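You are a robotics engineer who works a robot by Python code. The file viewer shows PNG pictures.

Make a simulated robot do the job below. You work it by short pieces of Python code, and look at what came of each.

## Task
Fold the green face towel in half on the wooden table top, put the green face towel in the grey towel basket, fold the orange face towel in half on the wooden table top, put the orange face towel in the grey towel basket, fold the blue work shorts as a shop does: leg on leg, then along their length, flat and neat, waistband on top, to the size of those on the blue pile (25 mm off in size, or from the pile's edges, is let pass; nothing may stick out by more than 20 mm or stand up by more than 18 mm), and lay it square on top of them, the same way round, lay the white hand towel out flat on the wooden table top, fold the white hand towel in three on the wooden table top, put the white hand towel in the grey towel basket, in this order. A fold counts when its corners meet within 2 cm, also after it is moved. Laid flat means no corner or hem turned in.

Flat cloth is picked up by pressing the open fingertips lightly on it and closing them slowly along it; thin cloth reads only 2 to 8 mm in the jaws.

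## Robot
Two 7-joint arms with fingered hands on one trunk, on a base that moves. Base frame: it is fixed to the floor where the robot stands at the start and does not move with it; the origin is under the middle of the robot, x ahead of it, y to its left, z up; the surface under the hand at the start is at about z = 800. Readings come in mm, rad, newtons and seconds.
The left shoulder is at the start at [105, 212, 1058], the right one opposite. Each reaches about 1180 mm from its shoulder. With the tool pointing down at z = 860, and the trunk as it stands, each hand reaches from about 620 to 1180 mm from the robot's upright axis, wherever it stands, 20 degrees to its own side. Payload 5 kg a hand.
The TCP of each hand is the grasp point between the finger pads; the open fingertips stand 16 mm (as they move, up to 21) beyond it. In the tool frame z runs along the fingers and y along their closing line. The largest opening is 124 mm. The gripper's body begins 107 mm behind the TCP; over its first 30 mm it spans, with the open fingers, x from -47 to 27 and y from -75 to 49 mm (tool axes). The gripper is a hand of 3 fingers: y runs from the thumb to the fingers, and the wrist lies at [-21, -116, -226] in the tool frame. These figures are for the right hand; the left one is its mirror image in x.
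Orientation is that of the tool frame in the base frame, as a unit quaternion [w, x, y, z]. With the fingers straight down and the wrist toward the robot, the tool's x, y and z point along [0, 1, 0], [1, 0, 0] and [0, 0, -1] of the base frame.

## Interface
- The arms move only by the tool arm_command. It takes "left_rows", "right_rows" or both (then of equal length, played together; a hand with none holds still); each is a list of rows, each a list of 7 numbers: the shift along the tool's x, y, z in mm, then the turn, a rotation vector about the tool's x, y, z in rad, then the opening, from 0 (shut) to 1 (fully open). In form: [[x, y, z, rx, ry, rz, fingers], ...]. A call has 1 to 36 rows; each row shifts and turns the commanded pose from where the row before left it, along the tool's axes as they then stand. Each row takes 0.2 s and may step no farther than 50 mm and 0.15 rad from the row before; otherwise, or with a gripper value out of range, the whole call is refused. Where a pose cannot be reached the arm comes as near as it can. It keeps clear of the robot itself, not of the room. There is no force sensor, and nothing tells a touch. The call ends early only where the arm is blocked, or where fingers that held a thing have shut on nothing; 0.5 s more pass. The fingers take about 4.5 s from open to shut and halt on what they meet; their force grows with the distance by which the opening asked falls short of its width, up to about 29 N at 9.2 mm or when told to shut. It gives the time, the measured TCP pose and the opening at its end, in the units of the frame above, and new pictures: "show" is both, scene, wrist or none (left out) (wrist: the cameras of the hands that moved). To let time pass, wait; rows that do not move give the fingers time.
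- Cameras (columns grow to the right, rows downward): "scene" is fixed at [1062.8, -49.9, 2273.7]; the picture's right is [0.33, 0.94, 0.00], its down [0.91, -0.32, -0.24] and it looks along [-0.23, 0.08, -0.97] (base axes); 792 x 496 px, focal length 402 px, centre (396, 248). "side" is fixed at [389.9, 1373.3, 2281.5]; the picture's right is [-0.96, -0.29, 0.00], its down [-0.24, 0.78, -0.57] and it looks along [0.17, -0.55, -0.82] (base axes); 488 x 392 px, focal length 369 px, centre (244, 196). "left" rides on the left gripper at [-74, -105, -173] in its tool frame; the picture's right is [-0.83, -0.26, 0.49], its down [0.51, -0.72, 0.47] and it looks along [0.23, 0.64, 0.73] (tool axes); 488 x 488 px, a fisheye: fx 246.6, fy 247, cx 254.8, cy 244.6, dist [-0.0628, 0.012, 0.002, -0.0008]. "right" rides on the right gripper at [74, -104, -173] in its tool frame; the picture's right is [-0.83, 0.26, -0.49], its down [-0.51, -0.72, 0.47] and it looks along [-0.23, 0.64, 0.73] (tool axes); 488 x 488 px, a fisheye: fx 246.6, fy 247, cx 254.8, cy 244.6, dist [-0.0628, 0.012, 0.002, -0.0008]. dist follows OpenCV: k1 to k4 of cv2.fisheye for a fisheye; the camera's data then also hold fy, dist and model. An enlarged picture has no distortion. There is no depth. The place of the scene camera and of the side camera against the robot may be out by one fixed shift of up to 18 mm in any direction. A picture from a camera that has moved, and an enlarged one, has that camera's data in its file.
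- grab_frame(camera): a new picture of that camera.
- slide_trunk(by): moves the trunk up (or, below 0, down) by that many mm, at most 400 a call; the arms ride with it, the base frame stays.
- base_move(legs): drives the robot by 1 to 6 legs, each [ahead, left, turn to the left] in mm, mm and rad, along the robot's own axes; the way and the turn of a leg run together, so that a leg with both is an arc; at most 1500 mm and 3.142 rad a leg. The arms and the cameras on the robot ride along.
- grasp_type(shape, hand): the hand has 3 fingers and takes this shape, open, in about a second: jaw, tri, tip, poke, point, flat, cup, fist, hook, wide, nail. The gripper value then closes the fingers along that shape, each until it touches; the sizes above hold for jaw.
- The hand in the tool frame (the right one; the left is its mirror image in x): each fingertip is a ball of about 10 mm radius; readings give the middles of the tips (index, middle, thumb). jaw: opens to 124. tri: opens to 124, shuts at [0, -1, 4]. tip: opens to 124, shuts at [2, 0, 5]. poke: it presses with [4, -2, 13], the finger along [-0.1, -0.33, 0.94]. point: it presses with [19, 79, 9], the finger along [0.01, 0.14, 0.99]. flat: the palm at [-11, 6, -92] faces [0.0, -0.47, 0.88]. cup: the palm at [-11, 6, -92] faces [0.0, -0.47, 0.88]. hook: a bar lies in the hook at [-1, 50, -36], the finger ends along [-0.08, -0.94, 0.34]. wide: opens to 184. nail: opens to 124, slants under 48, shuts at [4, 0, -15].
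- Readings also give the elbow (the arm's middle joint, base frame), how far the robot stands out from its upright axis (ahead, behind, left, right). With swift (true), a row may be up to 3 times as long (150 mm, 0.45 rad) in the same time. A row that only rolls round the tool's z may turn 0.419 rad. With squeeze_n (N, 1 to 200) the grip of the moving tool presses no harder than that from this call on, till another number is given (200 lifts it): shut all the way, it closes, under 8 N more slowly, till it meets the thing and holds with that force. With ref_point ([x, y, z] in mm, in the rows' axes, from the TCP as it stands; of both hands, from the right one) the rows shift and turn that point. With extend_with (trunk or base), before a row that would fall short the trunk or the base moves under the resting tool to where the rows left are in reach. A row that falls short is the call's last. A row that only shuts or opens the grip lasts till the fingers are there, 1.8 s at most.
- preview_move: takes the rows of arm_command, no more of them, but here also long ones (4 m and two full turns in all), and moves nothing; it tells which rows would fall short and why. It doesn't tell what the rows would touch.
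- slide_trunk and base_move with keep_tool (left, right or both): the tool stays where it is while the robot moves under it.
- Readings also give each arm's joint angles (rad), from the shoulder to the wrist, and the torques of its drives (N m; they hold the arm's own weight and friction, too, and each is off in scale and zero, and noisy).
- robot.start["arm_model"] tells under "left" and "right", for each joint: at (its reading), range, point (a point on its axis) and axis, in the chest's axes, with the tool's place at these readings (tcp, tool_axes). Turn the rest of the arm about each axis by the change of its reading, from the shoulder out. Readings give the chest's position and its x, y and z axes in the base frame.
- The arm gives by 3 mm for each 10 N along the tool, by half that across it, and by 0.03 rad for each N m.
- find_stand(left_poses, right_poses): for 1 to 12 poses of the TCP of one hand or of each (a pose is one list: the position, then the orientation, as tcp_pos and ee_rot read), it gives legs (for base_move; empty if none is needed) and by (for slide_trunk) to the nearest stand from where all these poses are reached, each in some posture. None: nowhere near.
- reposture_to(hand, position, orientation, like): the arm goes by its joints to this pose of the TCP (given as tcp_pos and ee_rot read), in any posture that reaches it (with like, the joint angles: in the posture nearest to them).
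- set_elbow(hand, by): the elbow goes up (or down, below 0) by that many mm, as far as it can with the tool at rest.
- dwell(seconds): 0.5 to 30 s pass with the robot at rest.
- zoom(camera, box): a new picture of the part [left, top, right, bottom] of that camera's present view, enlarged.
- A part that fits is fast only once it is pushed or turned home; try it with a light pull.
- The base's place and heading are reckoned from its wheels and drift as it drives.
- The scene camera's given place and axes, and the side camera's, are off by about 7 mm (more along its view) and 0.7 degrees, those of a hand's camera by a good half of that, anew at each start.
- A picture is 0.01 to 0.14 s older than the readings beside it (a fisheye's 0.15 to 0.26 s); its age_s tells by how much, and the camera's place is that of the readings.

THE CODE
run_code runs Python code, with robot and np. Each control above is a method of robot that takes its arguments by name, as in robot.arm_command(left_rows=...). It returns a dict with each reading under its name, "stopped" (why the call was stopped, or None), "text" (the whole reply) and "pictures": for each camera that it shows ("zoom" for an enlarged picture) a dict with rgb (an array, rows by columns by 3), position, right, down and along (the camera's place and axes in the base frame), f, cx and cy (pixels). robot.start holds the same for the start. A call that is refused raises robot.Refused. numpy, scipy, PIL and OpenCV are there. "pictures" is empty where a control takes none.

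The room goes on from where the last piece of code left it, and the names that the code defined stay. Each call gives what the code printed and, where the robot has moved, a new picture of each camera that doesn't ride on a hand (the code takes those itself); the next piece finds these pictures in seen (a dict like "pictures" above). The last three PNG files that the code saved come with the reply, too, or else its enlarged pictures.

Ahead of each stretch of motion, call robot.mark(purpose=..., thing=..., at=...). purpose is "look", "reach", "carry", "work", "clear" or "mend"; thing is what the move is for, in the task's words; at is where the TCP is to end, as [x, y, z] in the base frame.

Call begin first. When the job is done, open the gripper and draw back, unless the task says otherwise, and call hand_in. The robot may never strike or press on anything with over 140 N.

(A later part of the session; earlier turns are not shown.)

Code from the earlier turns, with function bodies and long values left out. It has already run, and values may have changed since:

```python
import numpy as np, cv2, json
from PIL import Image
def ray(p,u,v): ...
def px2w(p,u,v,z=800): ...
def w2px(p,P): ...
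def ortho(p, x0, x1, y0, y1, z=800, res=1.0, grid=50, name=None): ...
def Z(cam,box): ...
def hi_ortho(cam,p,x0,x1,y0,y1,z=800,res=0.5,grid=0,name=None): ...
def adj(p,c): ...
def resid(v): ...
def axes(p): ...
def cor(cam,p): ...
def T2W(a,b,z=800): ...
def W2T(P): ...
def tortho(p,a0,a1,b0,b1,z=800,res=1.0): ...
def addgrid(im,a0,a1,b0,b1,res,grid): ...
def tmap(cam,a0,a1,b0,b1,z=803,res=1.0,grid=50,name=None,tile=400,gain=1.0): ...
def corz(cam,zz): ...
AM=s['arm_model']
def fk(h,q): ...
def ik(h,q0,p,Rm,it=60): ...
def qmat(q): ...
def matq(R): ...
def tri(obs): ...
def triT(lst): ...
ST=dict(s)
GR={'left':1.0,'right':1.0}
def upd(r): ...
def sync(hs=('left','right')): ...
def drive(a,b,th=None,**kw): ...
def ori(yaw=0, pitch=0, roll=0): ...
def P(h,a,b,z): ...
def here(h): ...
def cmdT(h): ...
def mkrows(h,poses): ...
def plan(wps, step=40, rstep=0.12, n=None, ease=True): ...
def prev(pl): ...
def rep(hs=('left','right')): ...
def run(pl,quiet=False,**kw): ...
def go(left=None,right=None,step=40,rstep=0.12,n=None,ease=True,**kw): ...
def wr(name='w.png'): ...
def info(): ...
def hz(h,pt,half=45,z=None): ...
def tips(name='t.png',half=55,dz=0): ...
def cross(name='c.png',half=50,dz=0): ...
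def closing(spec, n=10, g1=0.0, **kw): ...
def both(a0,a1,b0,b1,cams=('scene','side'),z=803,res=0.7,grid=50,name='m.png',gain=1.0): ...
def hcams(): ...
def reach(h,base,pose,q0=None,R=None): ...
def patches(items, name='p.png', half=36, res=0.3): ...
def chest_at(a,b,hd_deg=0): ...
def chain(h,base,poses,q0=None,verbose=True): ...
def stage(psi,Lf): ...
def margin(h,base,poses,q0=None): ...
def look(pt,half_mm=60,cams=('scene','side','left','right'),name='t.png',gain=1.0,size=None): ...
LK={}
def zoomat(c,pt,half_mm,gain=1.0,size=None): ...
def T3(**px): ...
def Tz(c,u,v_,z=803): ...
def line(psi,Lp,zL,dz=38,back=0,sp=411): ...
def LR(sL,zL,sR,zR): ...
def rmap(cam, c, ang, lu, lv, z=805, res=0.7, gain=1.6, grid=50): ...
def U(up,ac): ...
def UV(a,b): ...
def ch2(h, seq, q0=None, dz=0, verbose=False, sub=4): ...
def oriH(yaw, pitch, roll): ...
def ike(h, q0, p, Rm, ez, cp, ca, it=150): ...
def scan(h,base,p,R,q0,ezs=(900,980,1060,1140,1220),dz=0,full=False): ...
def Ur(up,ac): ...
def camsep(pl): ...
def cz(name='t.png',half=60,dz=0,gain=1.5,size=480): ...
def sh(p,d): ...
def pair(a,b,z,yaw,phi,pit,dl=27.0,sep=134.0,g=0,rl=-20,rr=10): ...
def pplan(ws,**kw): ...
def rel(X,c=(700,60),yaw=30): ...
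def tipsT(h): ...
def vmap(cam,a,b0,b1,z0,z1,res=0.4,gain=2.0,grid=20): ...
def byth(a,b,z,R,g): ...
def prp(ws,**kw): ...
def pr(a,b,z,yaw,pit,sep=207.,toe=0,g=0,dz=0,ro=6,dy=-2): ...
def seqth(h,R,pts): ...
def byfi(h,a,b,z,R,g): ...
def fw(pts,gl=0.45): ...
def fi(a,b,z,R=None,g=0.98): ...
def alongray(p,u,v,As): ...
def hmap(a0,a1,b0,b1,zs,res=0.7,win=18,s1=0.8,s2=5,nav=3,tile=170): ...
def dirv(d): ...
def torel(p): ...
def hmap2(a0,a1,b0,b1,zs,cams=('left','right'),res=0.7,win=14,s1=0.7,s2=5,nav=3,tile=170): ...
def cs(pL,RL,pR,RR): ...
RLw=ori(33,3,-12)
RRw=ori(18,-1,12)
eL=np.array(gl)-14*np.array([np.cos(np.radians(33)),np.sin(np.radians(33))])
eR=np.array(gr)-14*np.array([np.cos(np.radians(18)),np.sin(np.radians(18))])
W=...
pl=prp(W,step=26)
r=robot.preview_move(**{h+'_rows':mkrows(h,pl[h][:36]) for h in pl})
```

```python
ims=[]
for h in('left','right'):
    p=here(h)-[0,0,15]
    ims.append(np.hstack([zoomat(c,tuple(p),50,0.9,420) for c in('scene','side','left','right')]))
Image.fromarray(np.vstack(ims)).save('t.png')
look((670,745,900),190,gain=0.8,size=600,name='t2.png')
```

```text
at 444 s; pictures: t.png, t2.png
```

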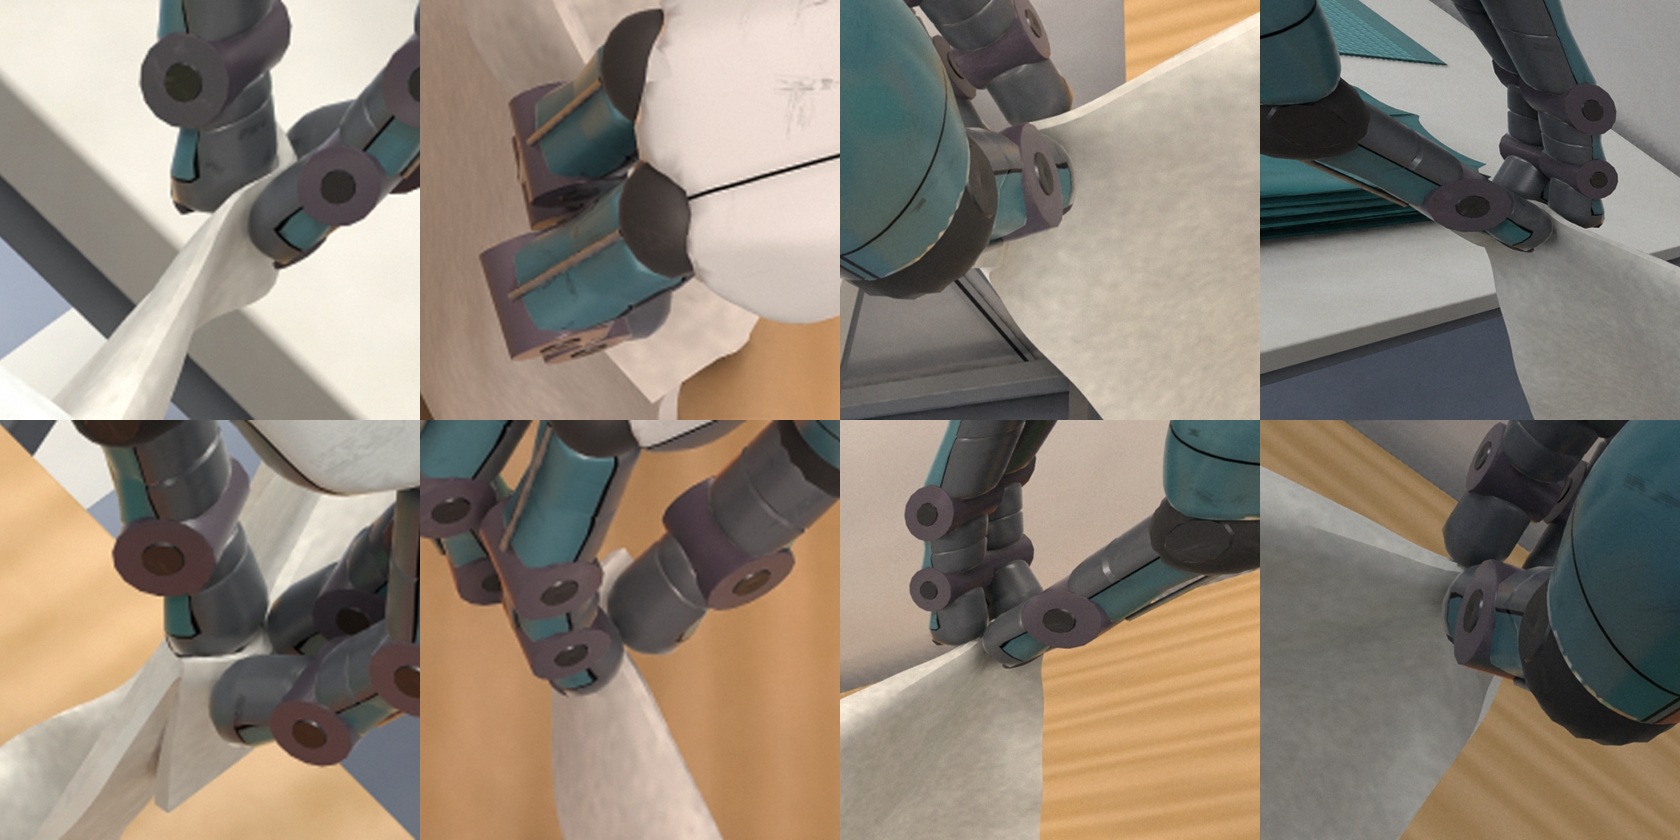

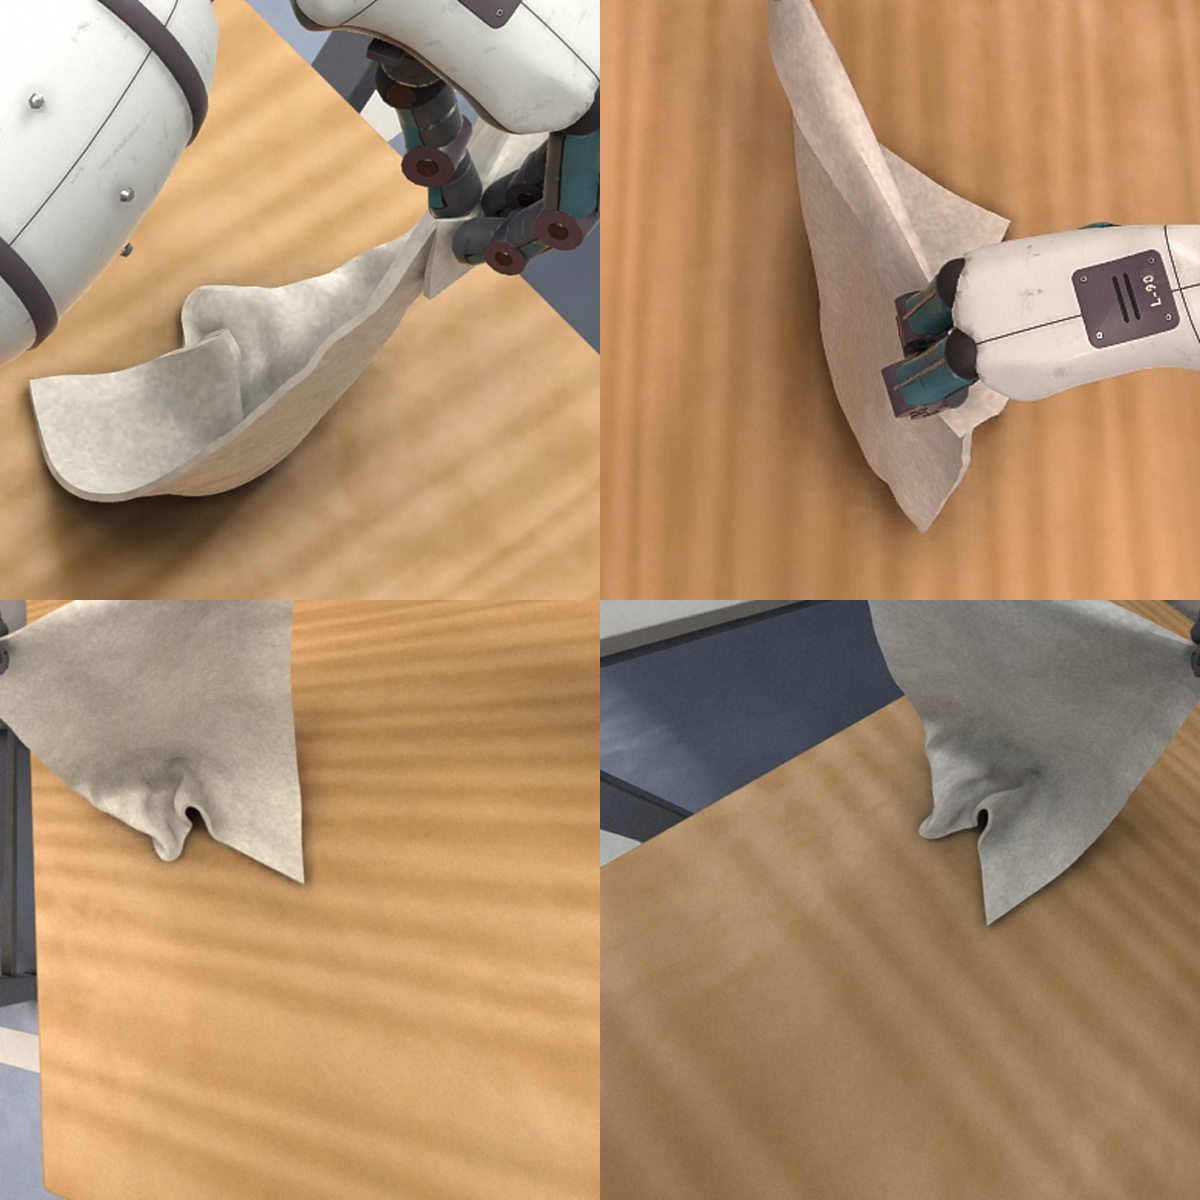

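```python
upd(robot.dwell(seconds=0.5)) if False else None
print(ST['clock'],here('left'),here('right'),GR)
robot.mark(purpose='work',thing='white hand towel',at=T2W(700,620,1290).tolist())
W=[dict(a=675,b=725,z=1290,yaw=18,pit=24,sep=215,ro=7,dy=-4)]
pl=prp(W,step=22); print(camsep(pl))
run(pl); info(); wr()
look((675,725,930),200,gain=0.8,size=600,name='t2.png')
```

```text
442.6 [ 666.4   848.52 1150.1 ] [ 733.28  642.02 1149.3 ] {'left': np.float64(0.0), 'right': np.float64(0.0)}
[127, 126, 125, 123, 122, 121, 120, 119, 118]
t 446.2
left at [ 642.32  827.44 1288.8 ] cmd [ 641.78  827.24 1290.  ] w 2.9 q [-0.16  2.15  1.57  1.98  1.4  -1.26  1.03]
right at [ 708.51  622.41 1289.6 ] cmd [ 708.22  622.76 1290.  ] w 9.7 q [ 2.58  0.59 -1.06  1.94  1.05 -1.78  1.24]
left dz -1.2 at [ 642.32  827.44 1288.8 ] w 2.9 tips [[-9.2, 12.6, 5.1], [14.7, 8.1, 3.5], [-1.7, -7.3, 2.6]] tau [26.36, 12.44, 14.54, -13.48, -1.15, 1.87]
right dz -0.4 at [ 708.51  622.41 1289.6 ] w 9.7 tips [[9.0, 10.9, 4.0], [-16.0, 11.0, 3.1], [1.1, -8.4, 0.8]] tau [34.72, -3.55, 14.33, -6.99, -1.8, 0.96]
at 447 s; pictures: scene, side, w.png, t2.png
```

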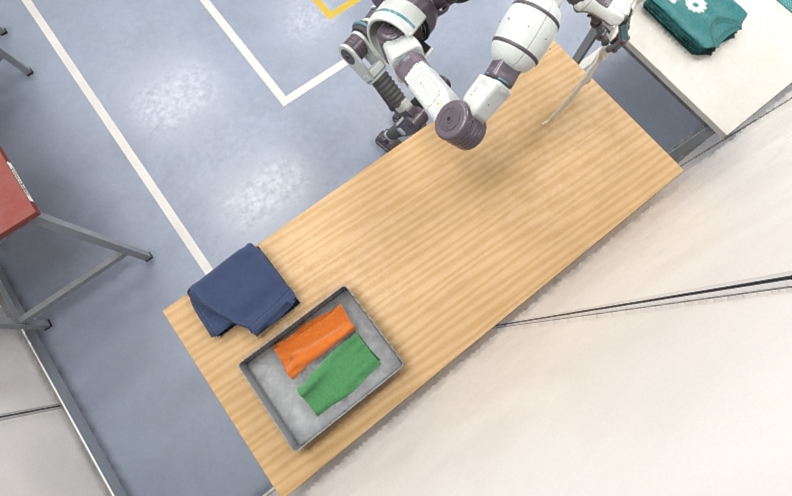

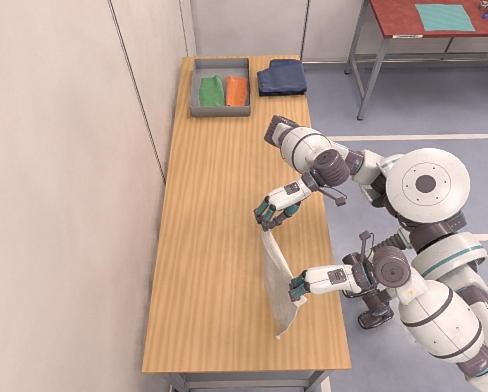

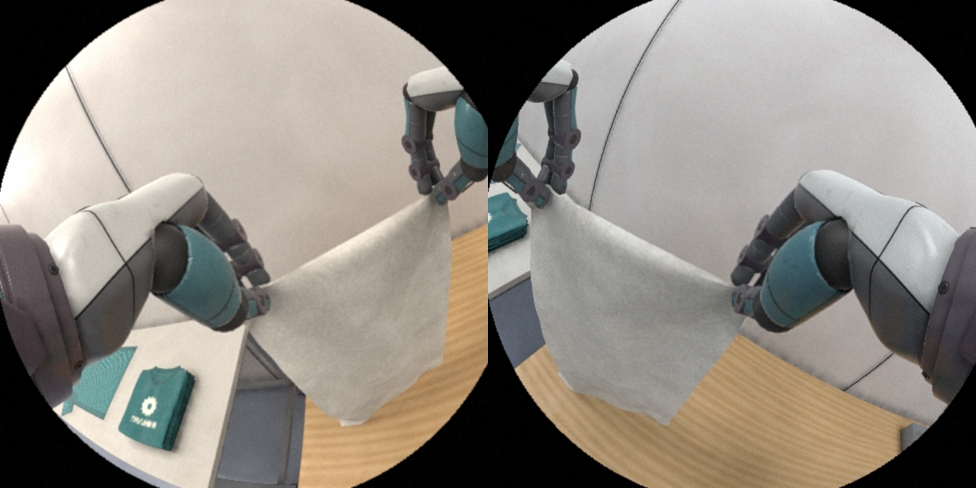

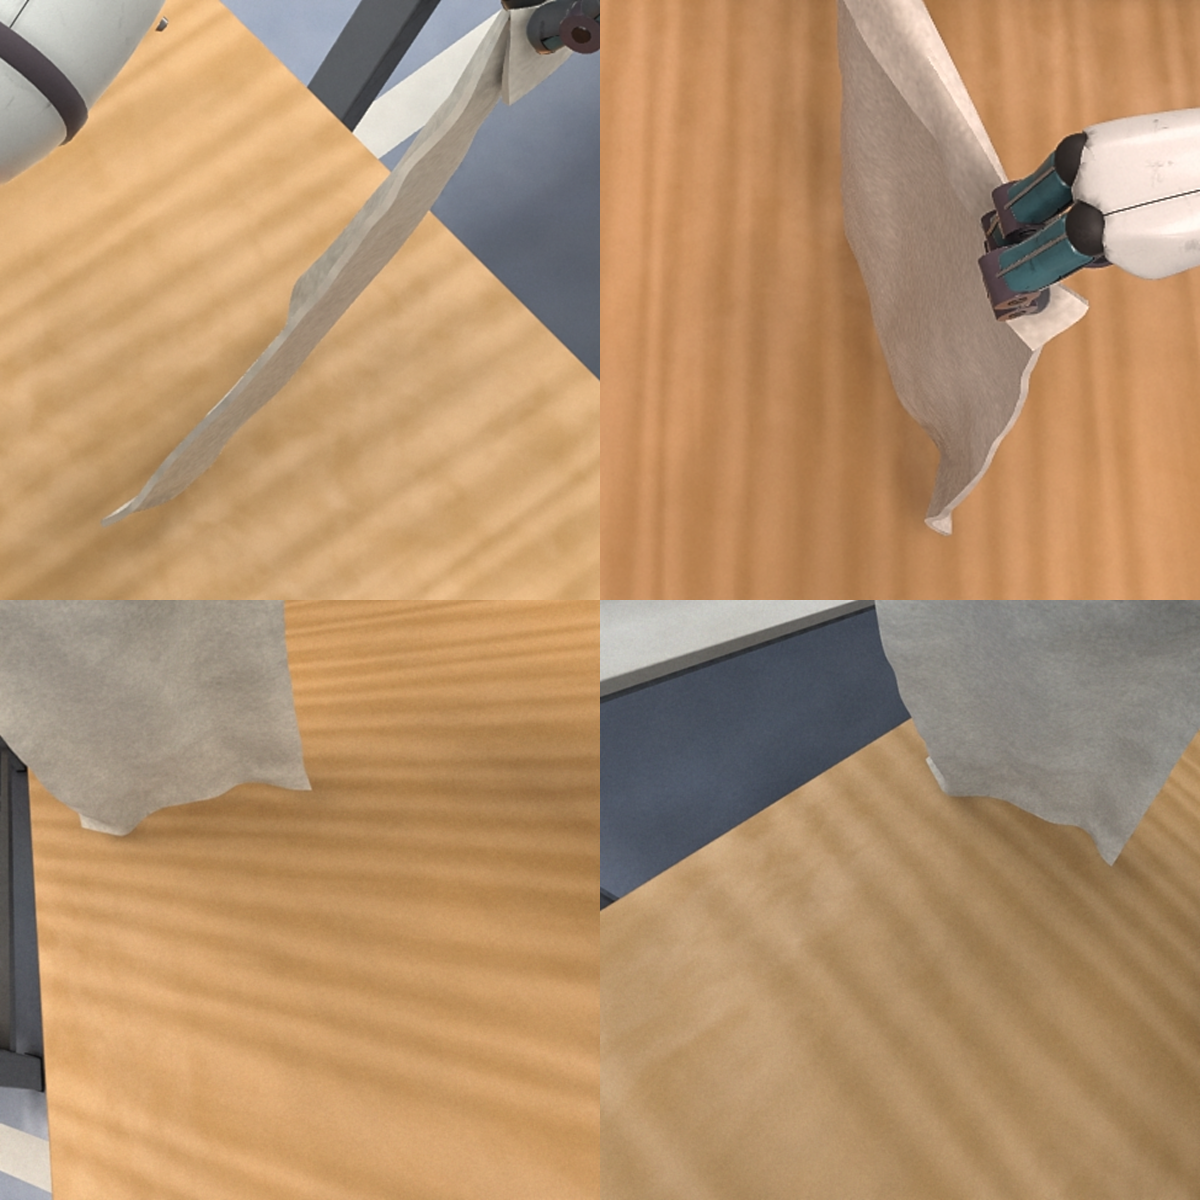

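```python
look((655,845,835),60,gain=0.85,size=600,name='t.png'); LK1=dict(LK)
look((715,610,840),60,gain=0.85,size=600,name='t2.png'); LK2=dict(LK)
```

```text
at 450 s; pictures: t.png, t2.png
```

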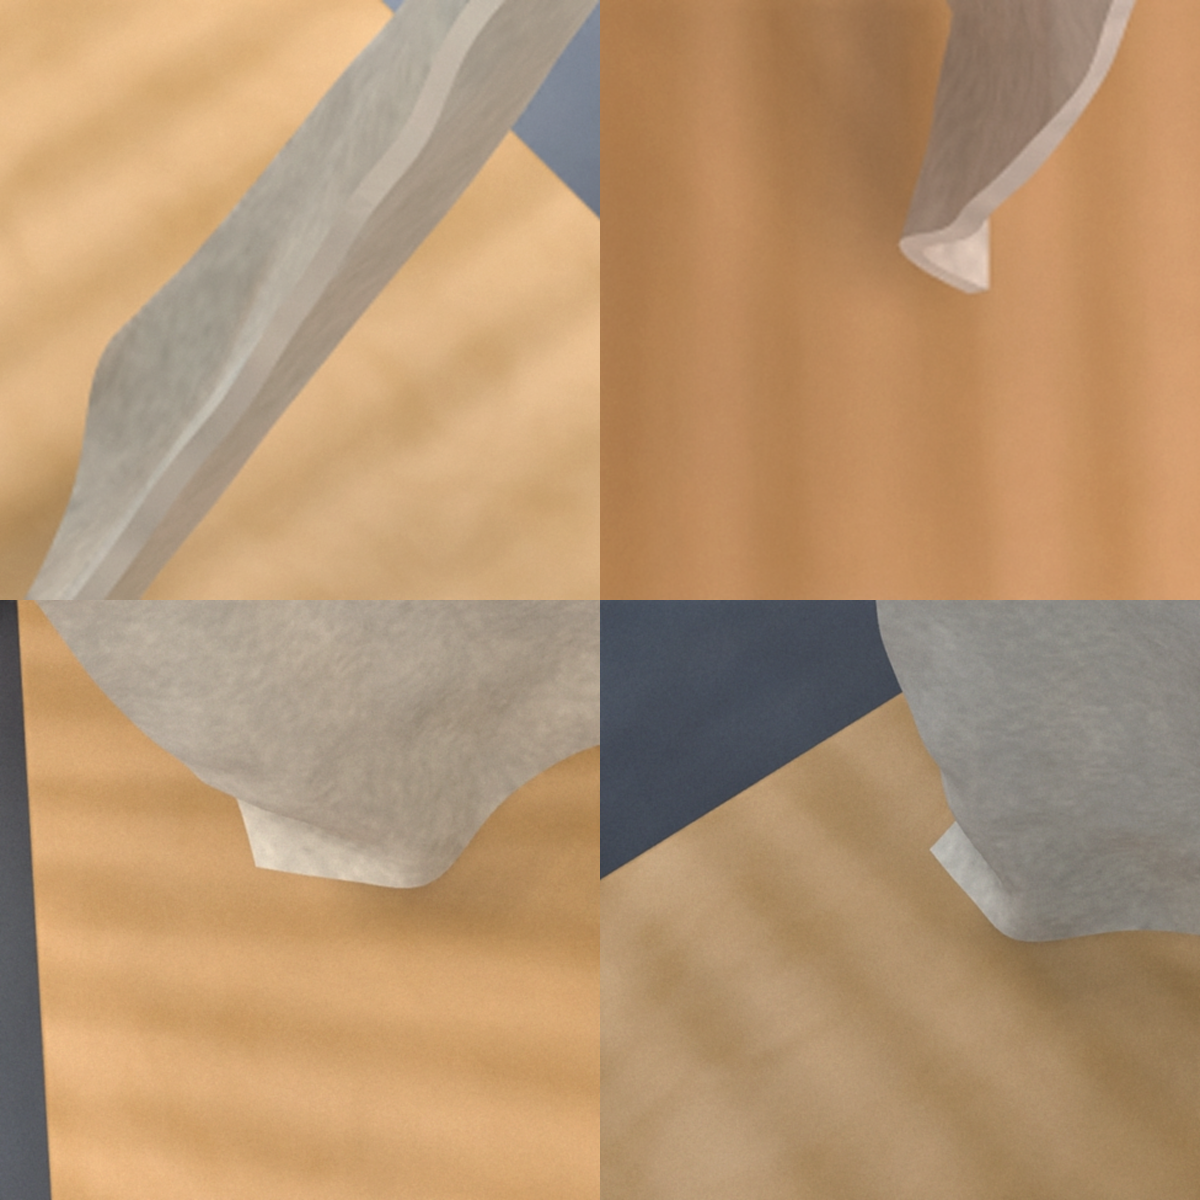

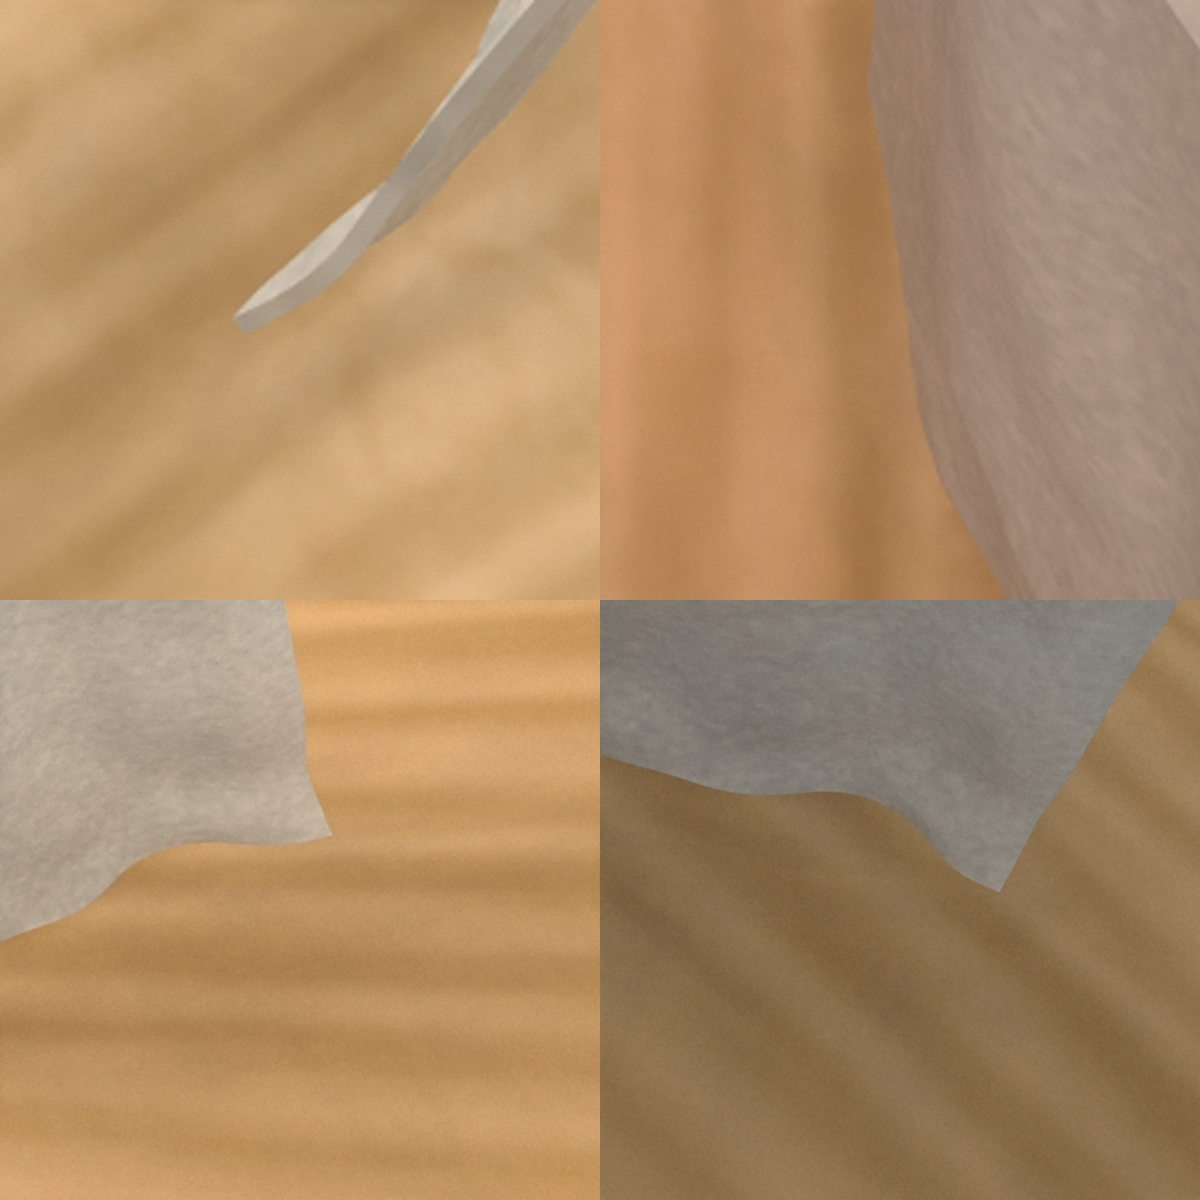

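```python
LK.update(LK1); print('BL',T3(side=(388,290),left=(256,266),right=(331,249)))
LK.update(LK2); print('BR',T3(scene=(236,320),left=(331,234),right=(401,291)))
look(tuple(here('left')-[0,0,15]),50,gain=0.9,size=480,name='t.png'); LK3=dict(LK)
look(tuple(here('right')-[0,0,15]),50,gain=0.9,size=480,name='t2.png'); LK4=dict(LK)
print(tipsT('left'),tipsT('right'))
```

```text
BL (array([643. , 845.9, 860.5]), [0.9, 0.8, 0.1])
BR (array([711.1, 584.5, 859.5]), [0.5, 1.4, 1.7])
[[ 657.4  821.2 1290.3]
 [ 648.1  843.5 1287.3]
 [ 637.3  824.1 1283.7]] [[ 717.   634.3 1291.5]
 [ 724.   610.3 1289.5]
 [ 701.1  621.8 1285.6]]
at 450 s; pictures: t.png, t2.png
```

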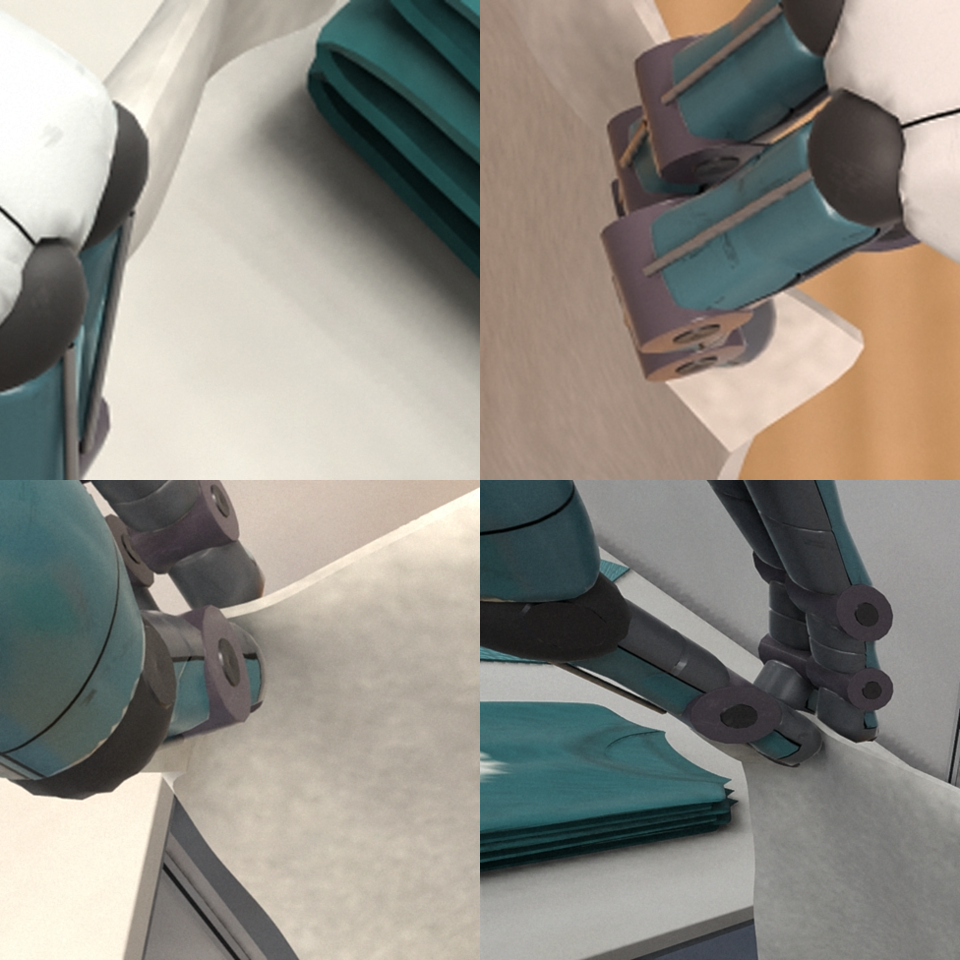

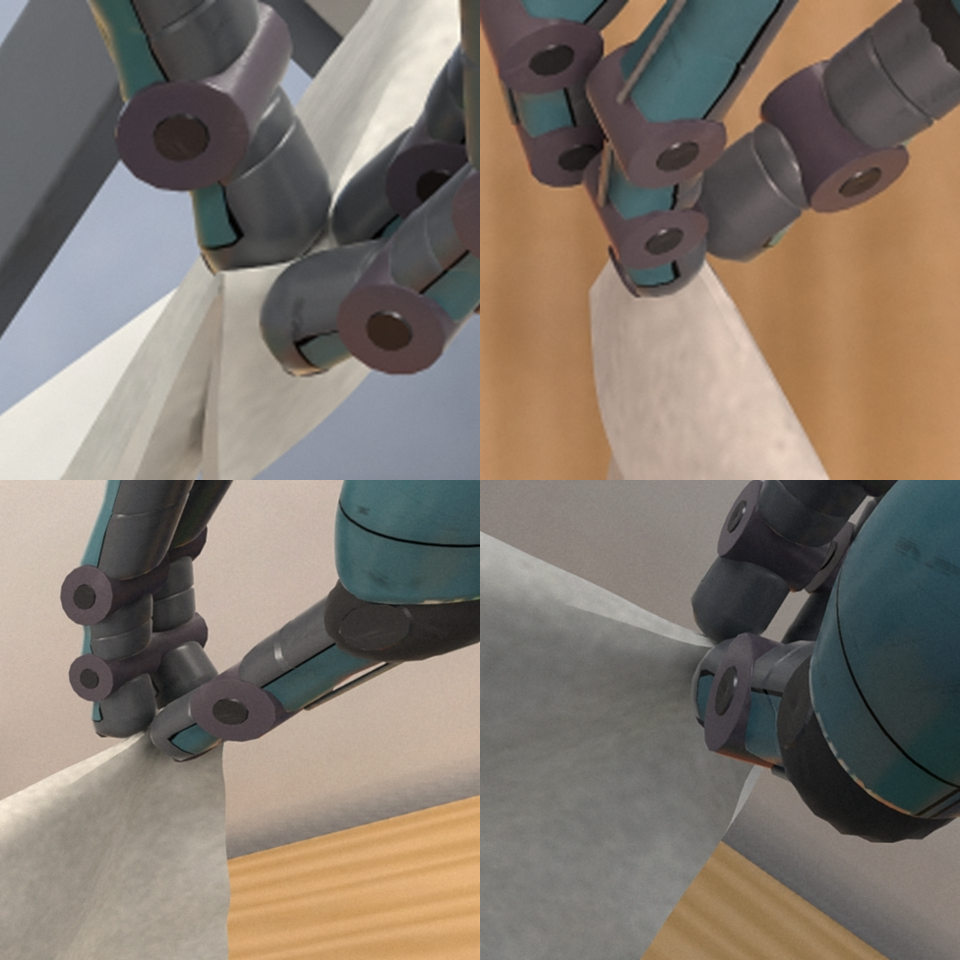

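```python
print(np.round(AM['left']['range'],2),np.round(AM['right']['range'],2))
def seqW(a0,bc,start):
    return [dict(a=a0+start,b=bc,z=1290,yaw=0,pit=22,sep=215,ro=7,dy=-4),dict(a=a0+start,b=bc,z=1235,yaw=0,pit=20,sep=215,ro=7,dy=-4),
      dict(a=a0+130,b=bc,z=1140,yaw=0,pit=20,sep=215,ro=6,dy=-4),dict(a=a0+330,b=bc,z=940,yaw=0,pit=22,sep=215,ro=5,dy=-4),dict(a=a0+428,b=bc,z=835,yaw=0,pit=20,sep=215,ro=4,dy=-4),
      dict(a=a0+432,b=bc,z=816,yaw=0,pit=0,sep=215,ro=3,dy=-4),dict(a=a0+307,b=bc,z=816,yaw=0,pit=2,sep=228,ro=3,dy=0),dict(a=a0+150,b=bc,z=985,yaw=0,pit=2,sep=228,ro=3,dy=0),dict(a=a0+5,b=bc,z=822,yaw=0,pit=2,sep=228,ro=3,dy=0)]
import time; t0=time.time()
for hd in (0,-12):
  for lat in (110,170,230):
    out=[]
    for ah in (540,570,600,630):
        a0=560; bc=150; base=(a0-ah,bc-lat+ (90 if hd else 0),hd)
        ms=[ch2(h,[(base,pr(**w)[i][:3],pr(**w)[i][3]) for w in seqW(a0,bc,-30)],sub=2)[0] for h,i in(('left',0),('right',1))]
        out.append('%d: %.2f/%.2f'%(ah,*ms))
    print(hd,lat,out,round(time.time()-t0))
```

```text
[[-1.15  2.97]
 [-0.4   2.57]
 [-2.57  2.57]
 [ 0.03  2.51]
 [-2.86  2.86]
 [-2.01  2.01]
 [-3.    3.  ]] [[-1.15  2.97]
 [-0.4   2.57]
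 [-2.57  2.57]
 [ 0.03  2.51]
 [-2.86  2.86]
 [-2.01  2.01]
 [-3.    3.  ]]
0 110 ['540: -0.13/-0.01', '570: -0.05/0.08', '600: -0.01/0.14', '630: -0.11/0.18'] 0
0 170 ['540: -0.09/0.08', '570: -0.01/0.11', '600: 0.08/0.14', '630: -0.03/0.16'] 0
0 230 ['540: -0.03/0.06', '570: 0.07/0.09', '600: 0.12/0.12', '630: 0.05/0.15'] 1
-12 110 ['540: -0.24/0.06', '570: -0.16/0.13', '600: -0.08/0.09', '630: -0.00/0.03'] 1
-12 170 ['540: -0.24/0.10', '570: -0.16/0.17', '600: -0.08/0.19', '630: 0.03/0.10'] 1
-12 230 ['540: -0.19/0.15', '570: -0.12/0.17', '600: -0.05/0.20', '630: 0.06/0.11'] 1
at 450 s; pictures: none, as the robot has not moved
```

```python
a0=560; bc=150
for hd,lat,ah in((0,230,605),(0,260,605),(5,200,600),(5,170,600)):
    base=(a0-ah,bc-lat,hd); print(hd,lat,ah)
    for h,i in(('left',0),('right',1)):
        print(ch2(h,[(base,pr(**w)[i][:3],pr(**w)[i][3]) for w in seqW(a0,bc,-20)],sub=1,verbose=(lat==230))[0])
print(ST['stands out'],ST['trunk travel left (down, up)'],ST['chest position'])
```

```text
0 230 605
   left [-45 -80   0] [ 540.  258. 1290.] err 0 margin 0.42 j4 [-0.01  1.79  1.6   2.09  1.62 -1.4   0.77] [ 148.  592. 1170.]
   left [-45 -80   0] [ 540.  258. 1235.] err 0 margin 0.34 j4 [-0.07  1.73  1.58  2.17  1.59 -1.37  0.79] [ 136.  600. 1143.]
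   left [-45 -80   0] [ 690.  258. 1140.] err 0 margin 0.48 j4 [-0.36  1.84  1.51  2.04  1.35 -1.11  0.78] [ 200.  585. 1142.]
   left [-45 -80   0] [890. 258. 940.] err 0 margin 0.48 j2 [-0.6   2.09  1.24  1.68  1.03 -0.63  0.92] [ 319.  532. 1130.]
   left [-45 -80   0] [988. 258. 835.] err 0 margin 0.24 j2 [-0.69  2.32  1.07  1.33  1.1  -0.41  0.92] [ 406.  460. 1120.]
   left [-45 -80   0] [992. 258. 816.] err 0 margin 0.11 j2 [-0.82  2.45  1.33  1.04  1.57 -0.82  0.35] [ 452.  409. 1087.]
   left [-45 -80   0] [867. 264. 816.] err 0 margin 0.34 j2 [-0.55  2.23  0.98  1.57  1.33 -0.72  0.84] [ 364.  493. 1152.]
   left [-45 -80   0] [710. 264. 985.] err 0 margin 0.55 j4 [-0.18  1.97  1.    1.97  1.41 -1.06  0.86] [ 232.  563. 1188.]
   left [-45 -80   0] [565. 264. 822.] err 0 margin 0.15 j4 [-0.25  1.65  0.83  2.37  1.   -1.04  1.06] [ 128.  608. 1080.]
0.11244954720124944
   right [-45 -80   0] [ 540.   42. 1290.] err 0 margin 0.14 j6 [ 2.83  0.32 -1.21  1.97  1.26 -1.87  1.62] [ 433. -410. 1332.]
   right [-45 -80   0] [ 540.   42. 1235.] err 0 margin 0.17 j6 [ 2.79  0.34 -1.27  2.04  1.26 -1.84  1.7 ] [ 442. -418. 1316.]
   right [-45 -80   0] [ 690.   42. 1140.] err 0 margin 0.36 j6 [ 2.6   0.36 -1.42  1.91  1.   -1.65  1.57] [ 484. -425. 1233.]
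   right [-45 -80   0] [890.  42. 940.] err 0 margin 0.63 j1 [ 2.34  0.29 -1.63  1.55  0.67 -1.27  1.51] [ 524. -393. 1111.]
   right [-45 -80   0] [988.  42. 835.] err 0 margin 0.56 j2 [ 2.24  0.16 -1.71  1.17  0.66 -1.03  1.44] [ 536. -332. 1059.]
   right [-45 -80   0] [992.  42. 816.] err 0 margin 0.43 j2 [ 2.25  0.03 -1.67  0.82  1.15 -1.08  1.02] [ 537. -269. 1064.]
   right [-45 -80   0] [867.  36. 816.] err 0 margin 0.66 j2 [ 2.29  0.26 -1.71  1.42  1.   -1.18  1.33] [ 528. -381. 1082.]
   right [-45 -80   0] [710.  36. 985.] err 0 margin 0.48 j1 [ 2.48  0.37 -1.56  1.82  1.16 -1.49  1.48] [ 501. -431. 1176.]
   right [-45 -80   0] [565.  36. 822.] err 0 margin 0.31 j4 [ 2.43  0.35 -1.8   2.2   0.96 -1.5   1.94] [ 511. -423. 1144.]
0.13605131429547535
0 260 605
0.12791221491120863
0.13037348492145462
5 200 600
-0.0893910784416245
0.1117002240231173
5 170 600
-0.12662464870241116
0.11545017647519984
[760.0, 300.0, 670.0, 540.0] [-247.0, 317.0] [-36.2, 452.5, 1070.9]
at 450 s; pictures: none, as the robot has not moved
```

```python
BC=300
robot.mark(purpose='carry',thing='white hand towel',at=T2W(535,BC-107,1258).tolist())
drive(-35,BC-240)
print(here('left'),here('right'))
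W=[dict(a=535,b=BC,z=1262,yaw=0,pit=21,sep=215,ro=7,dy=-4)]
pl=prp(W,step=22); print(camsep(pl)); prev(pl)
cz(half=70,dz=15,gain=0.9)
```

```text
base [-41.27  70.1 ] -0.21856192558838833 None
[ 680.87  268.1  1289.5 ] [ 676.64   52.59 1289.2 ]
[118, 118, 118, 118, 118, 118, 118, 118, 118, 118, 118, 118]
12 rows: every row is in reach
left fingertips at the last pose, as now bent (base frame): [[402.0, 522.0, 1263.0], [392.0, 544.0, 1259.0], [382.0, 525.0, 1257.0]]
right fingertips at the last pose, as now bent (base frame): [[465.0, 329.0, 1268.0], [471.0, 305.0, 1266.0], [448.0, 317.0, 1263.0]]
at 454 s; pictures: scene, side, t.png
```

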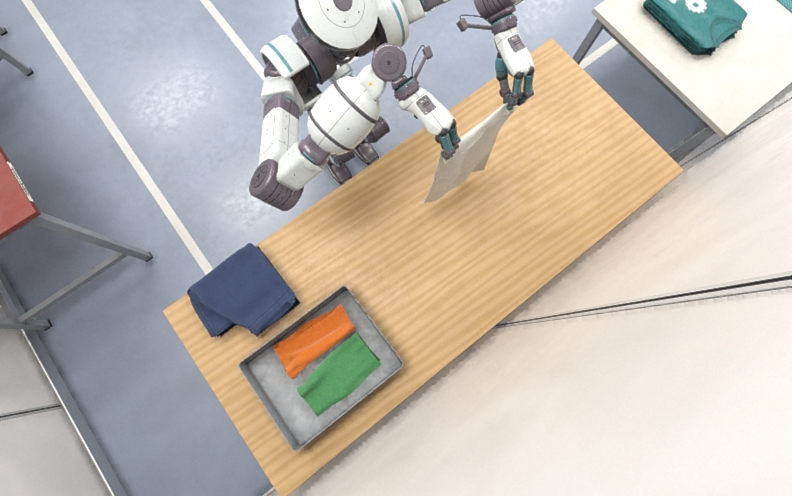

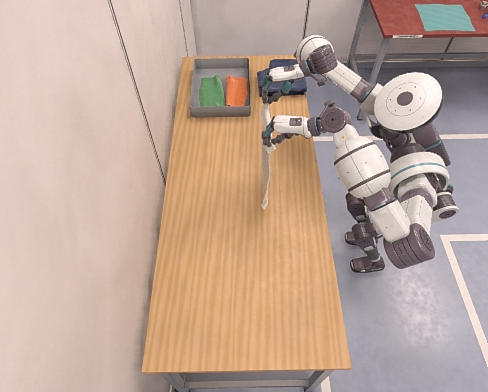

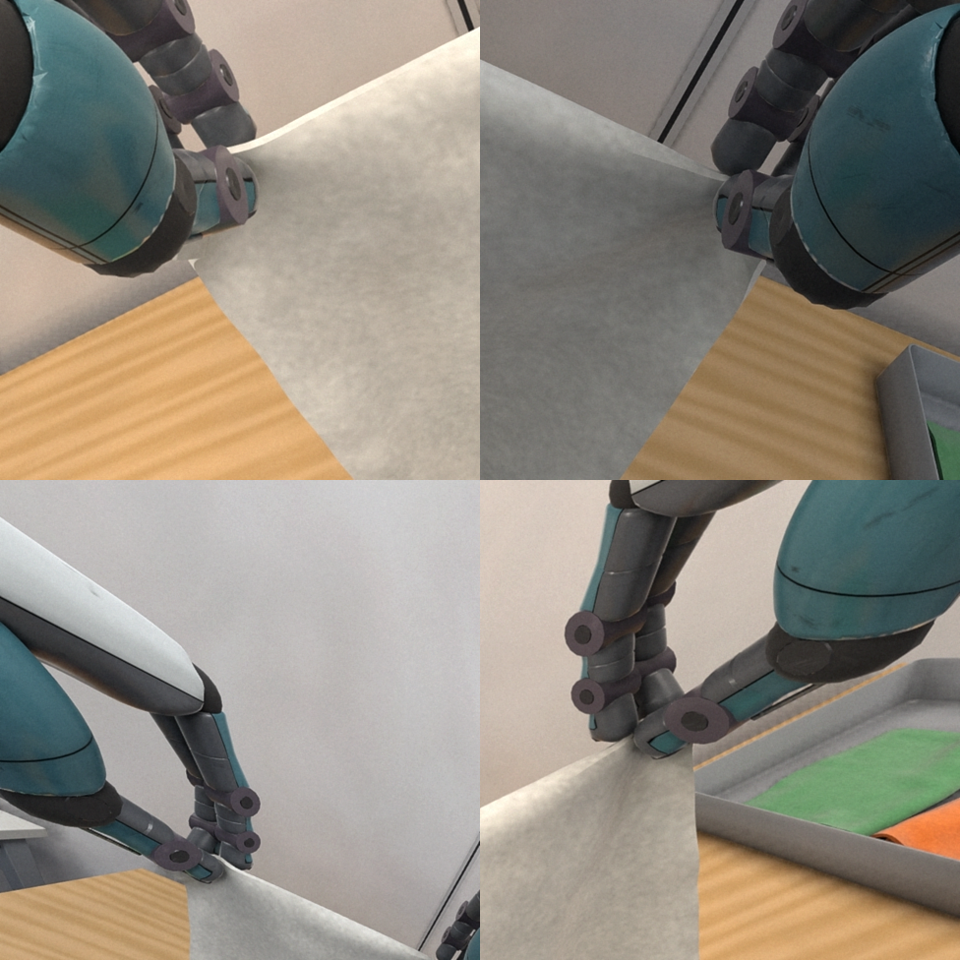

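```python
BC=310
W=[dict(a=528,b=BC,z=1258,yaw=0,pit=21,sep=215,ro=7,dy=-4)]
run(prp(W,step=20)); info()
look((530,BC+130,835),70,gain=0.85,size=480,name='t.png'); LK1=dict(LK)
look((530,BC-140,835),70,gain=0.85,size=480,name='t2.png'); LK2=dict(LK)
```

```text
t 459.5
left at [ 528.42  416.93 1258.6 ] cmd [ 528.   417.5 1258. ] w 0.0 q [-0.04  1.74  1.63  2.19  1.62 -1.41  0.81]
right at [ 527.33  200.76 1258.  ] cmd [ 528.   202.5 1258. ] w 9.7 q [ 2.77  0.33 -1.16  2.06  1.26 -1.94  1.69]
left dz 0.6 at [ 528.42  416.93 1258.6 ] w 0.0 tips [[-9.2, 12.6, 5.1], [14.9, 5.8, 4.1], [-1.2, -8.2, 3.0]] tau [13.78, 20.82, 11.76, -13.11, -1.1, 2.03]
right dz 0.0 at [ 527.33  200.76 1258.  ] w 9.7 tips [[9.0, 10.9, 4.0], [-16.0, 11.0, 3.1], [1.1, -8.4, 0.8]] tau [30.0, 0.7, 12.38, -10.91, -1.59, -0.26]
at 460 s; pictures: scene, side, t.png, t2.png
```

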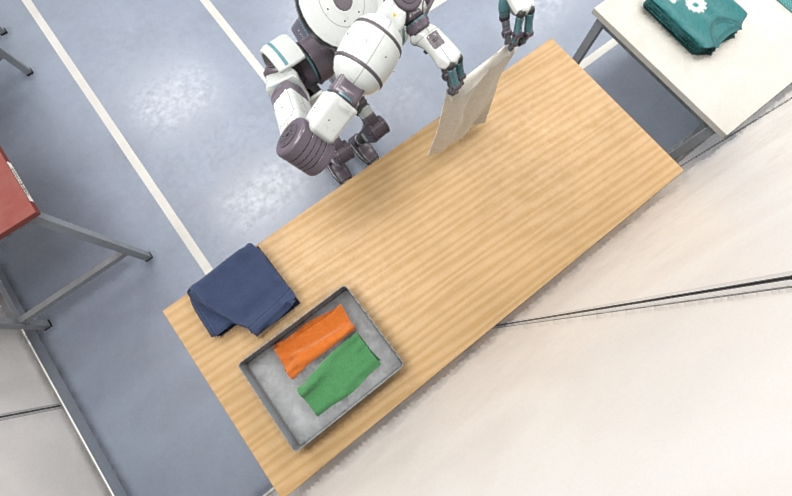

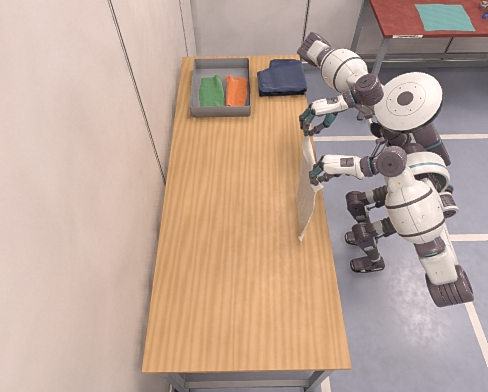

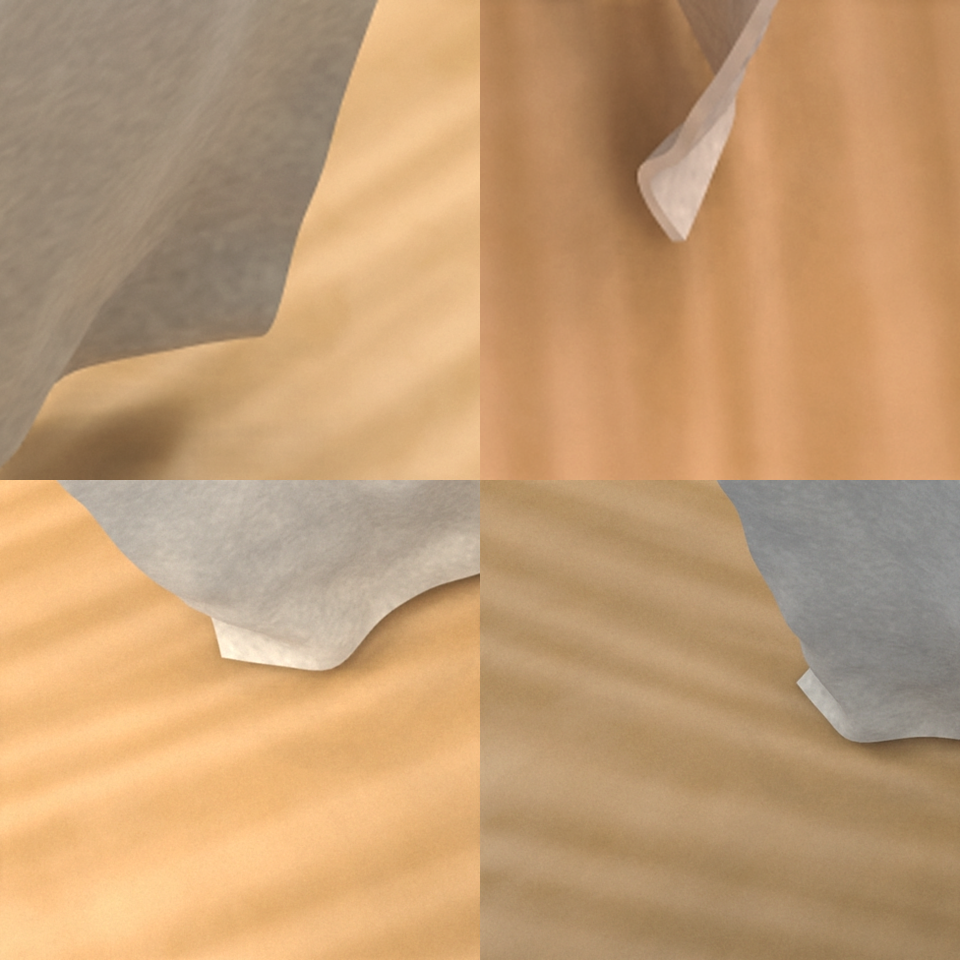

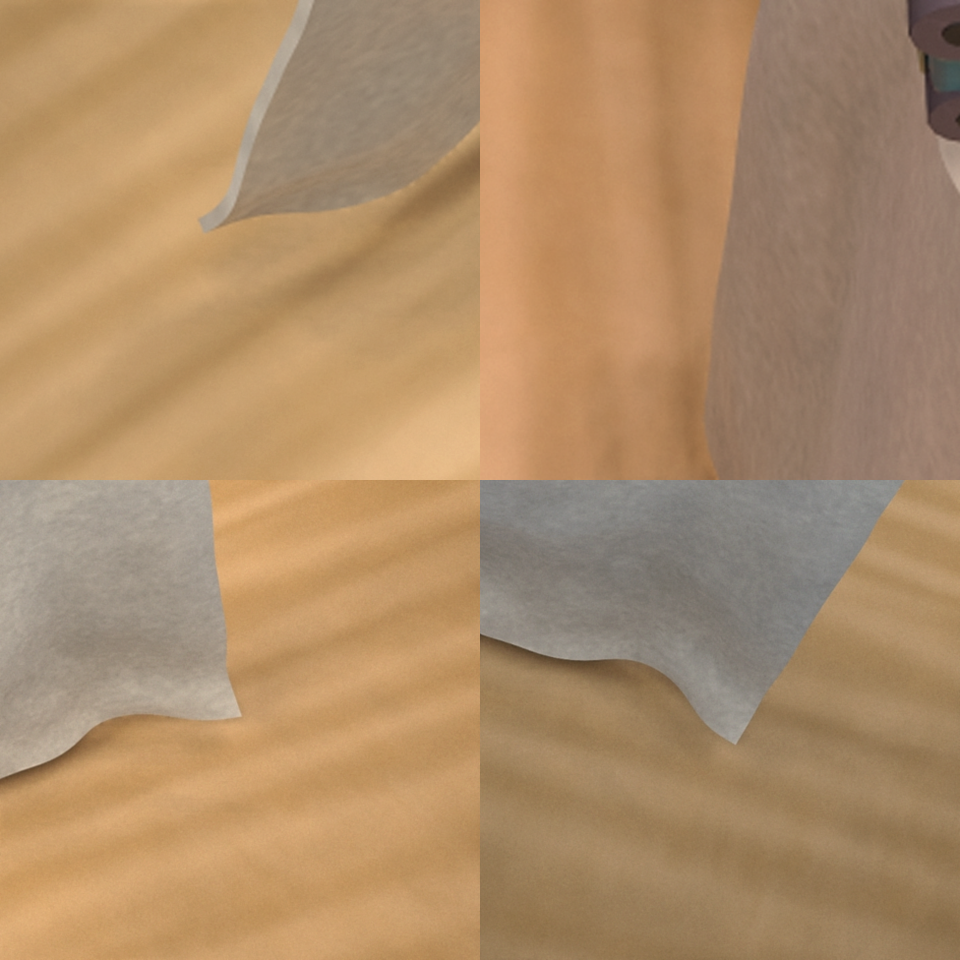

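```python
robot.mark(purpose='work',thing='white hand towel',at=T2W(968,BC-107,858).tolist())
def d_(a,z,pit,ro,sep=214): return dict(a=a,b=BC,z=z,yaw=0,pit=pit,sep=sep,ro=ro,dy=-4)
W=[d_(553,1226,21,7),d_(603,1198,21,7),d_(668,1156,20,6),d_(758,1084,20,6),d_(888,951,20,5),d_(968,858,20,4)]
pl=prp(W,step=26); print(min(camsep(pl)),len(pl['left'])); r=robot.preview_move(**{h+'_rows':mkrows(h,pl[h][:36]) for h in pl}); print(r['text'][:200])
if 'every row is in reach' in r['text']:
    run(pl); info(); both(500,1050,130,490,res=0.7,gain=0.75); cz(half=60,dz=15,gain=0.9); wr()
```

```text
99 28
every row is in reach
left fingertips at the last pose, as now bent (base frame): [[812.0, 660.0, 858.0], [802.0, 682.0, 855.0], [792.0, 662.0, 852.0]]
right fingertips at the last pose, as now bent (
t 466.6
left at [967.2  415.31 858.5 ] cmd [968. 417. 858.] w 0.0 q [-0.77  2.23  1.28  1.47  1.01 -0.55  0.9 ]
right at [967.11 201.34 858.3 ] cmd [968. 203. 858.] w 9.7 q [ 2.22  0.24 -1.62  1.33  0.62 -1.15  1.42]
left dz 0.5 at [967.2  415.31 858.5 ] w 0.0 tips [[-9.0, 11.3, 5.0], [14.9, 5.8, 4.1], [-1.2, -8.2, 3.0]] tau [40.03, 3.94, 19.33, -5.19, -0.41, 2.0]
right dz 0.3 at [967.11 201.34 858.3 ] w 9.7 tips [[9.0, 10.9, 4.0], [-16.0, 11.0, 3.1], [1.1, -8.4, 0.8]] tau [48.86, -0.71, 16.4, -0.43, -1.51, 0.56]
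at 467 s; pictures: scene, side, m.png, t.png, w.png
```

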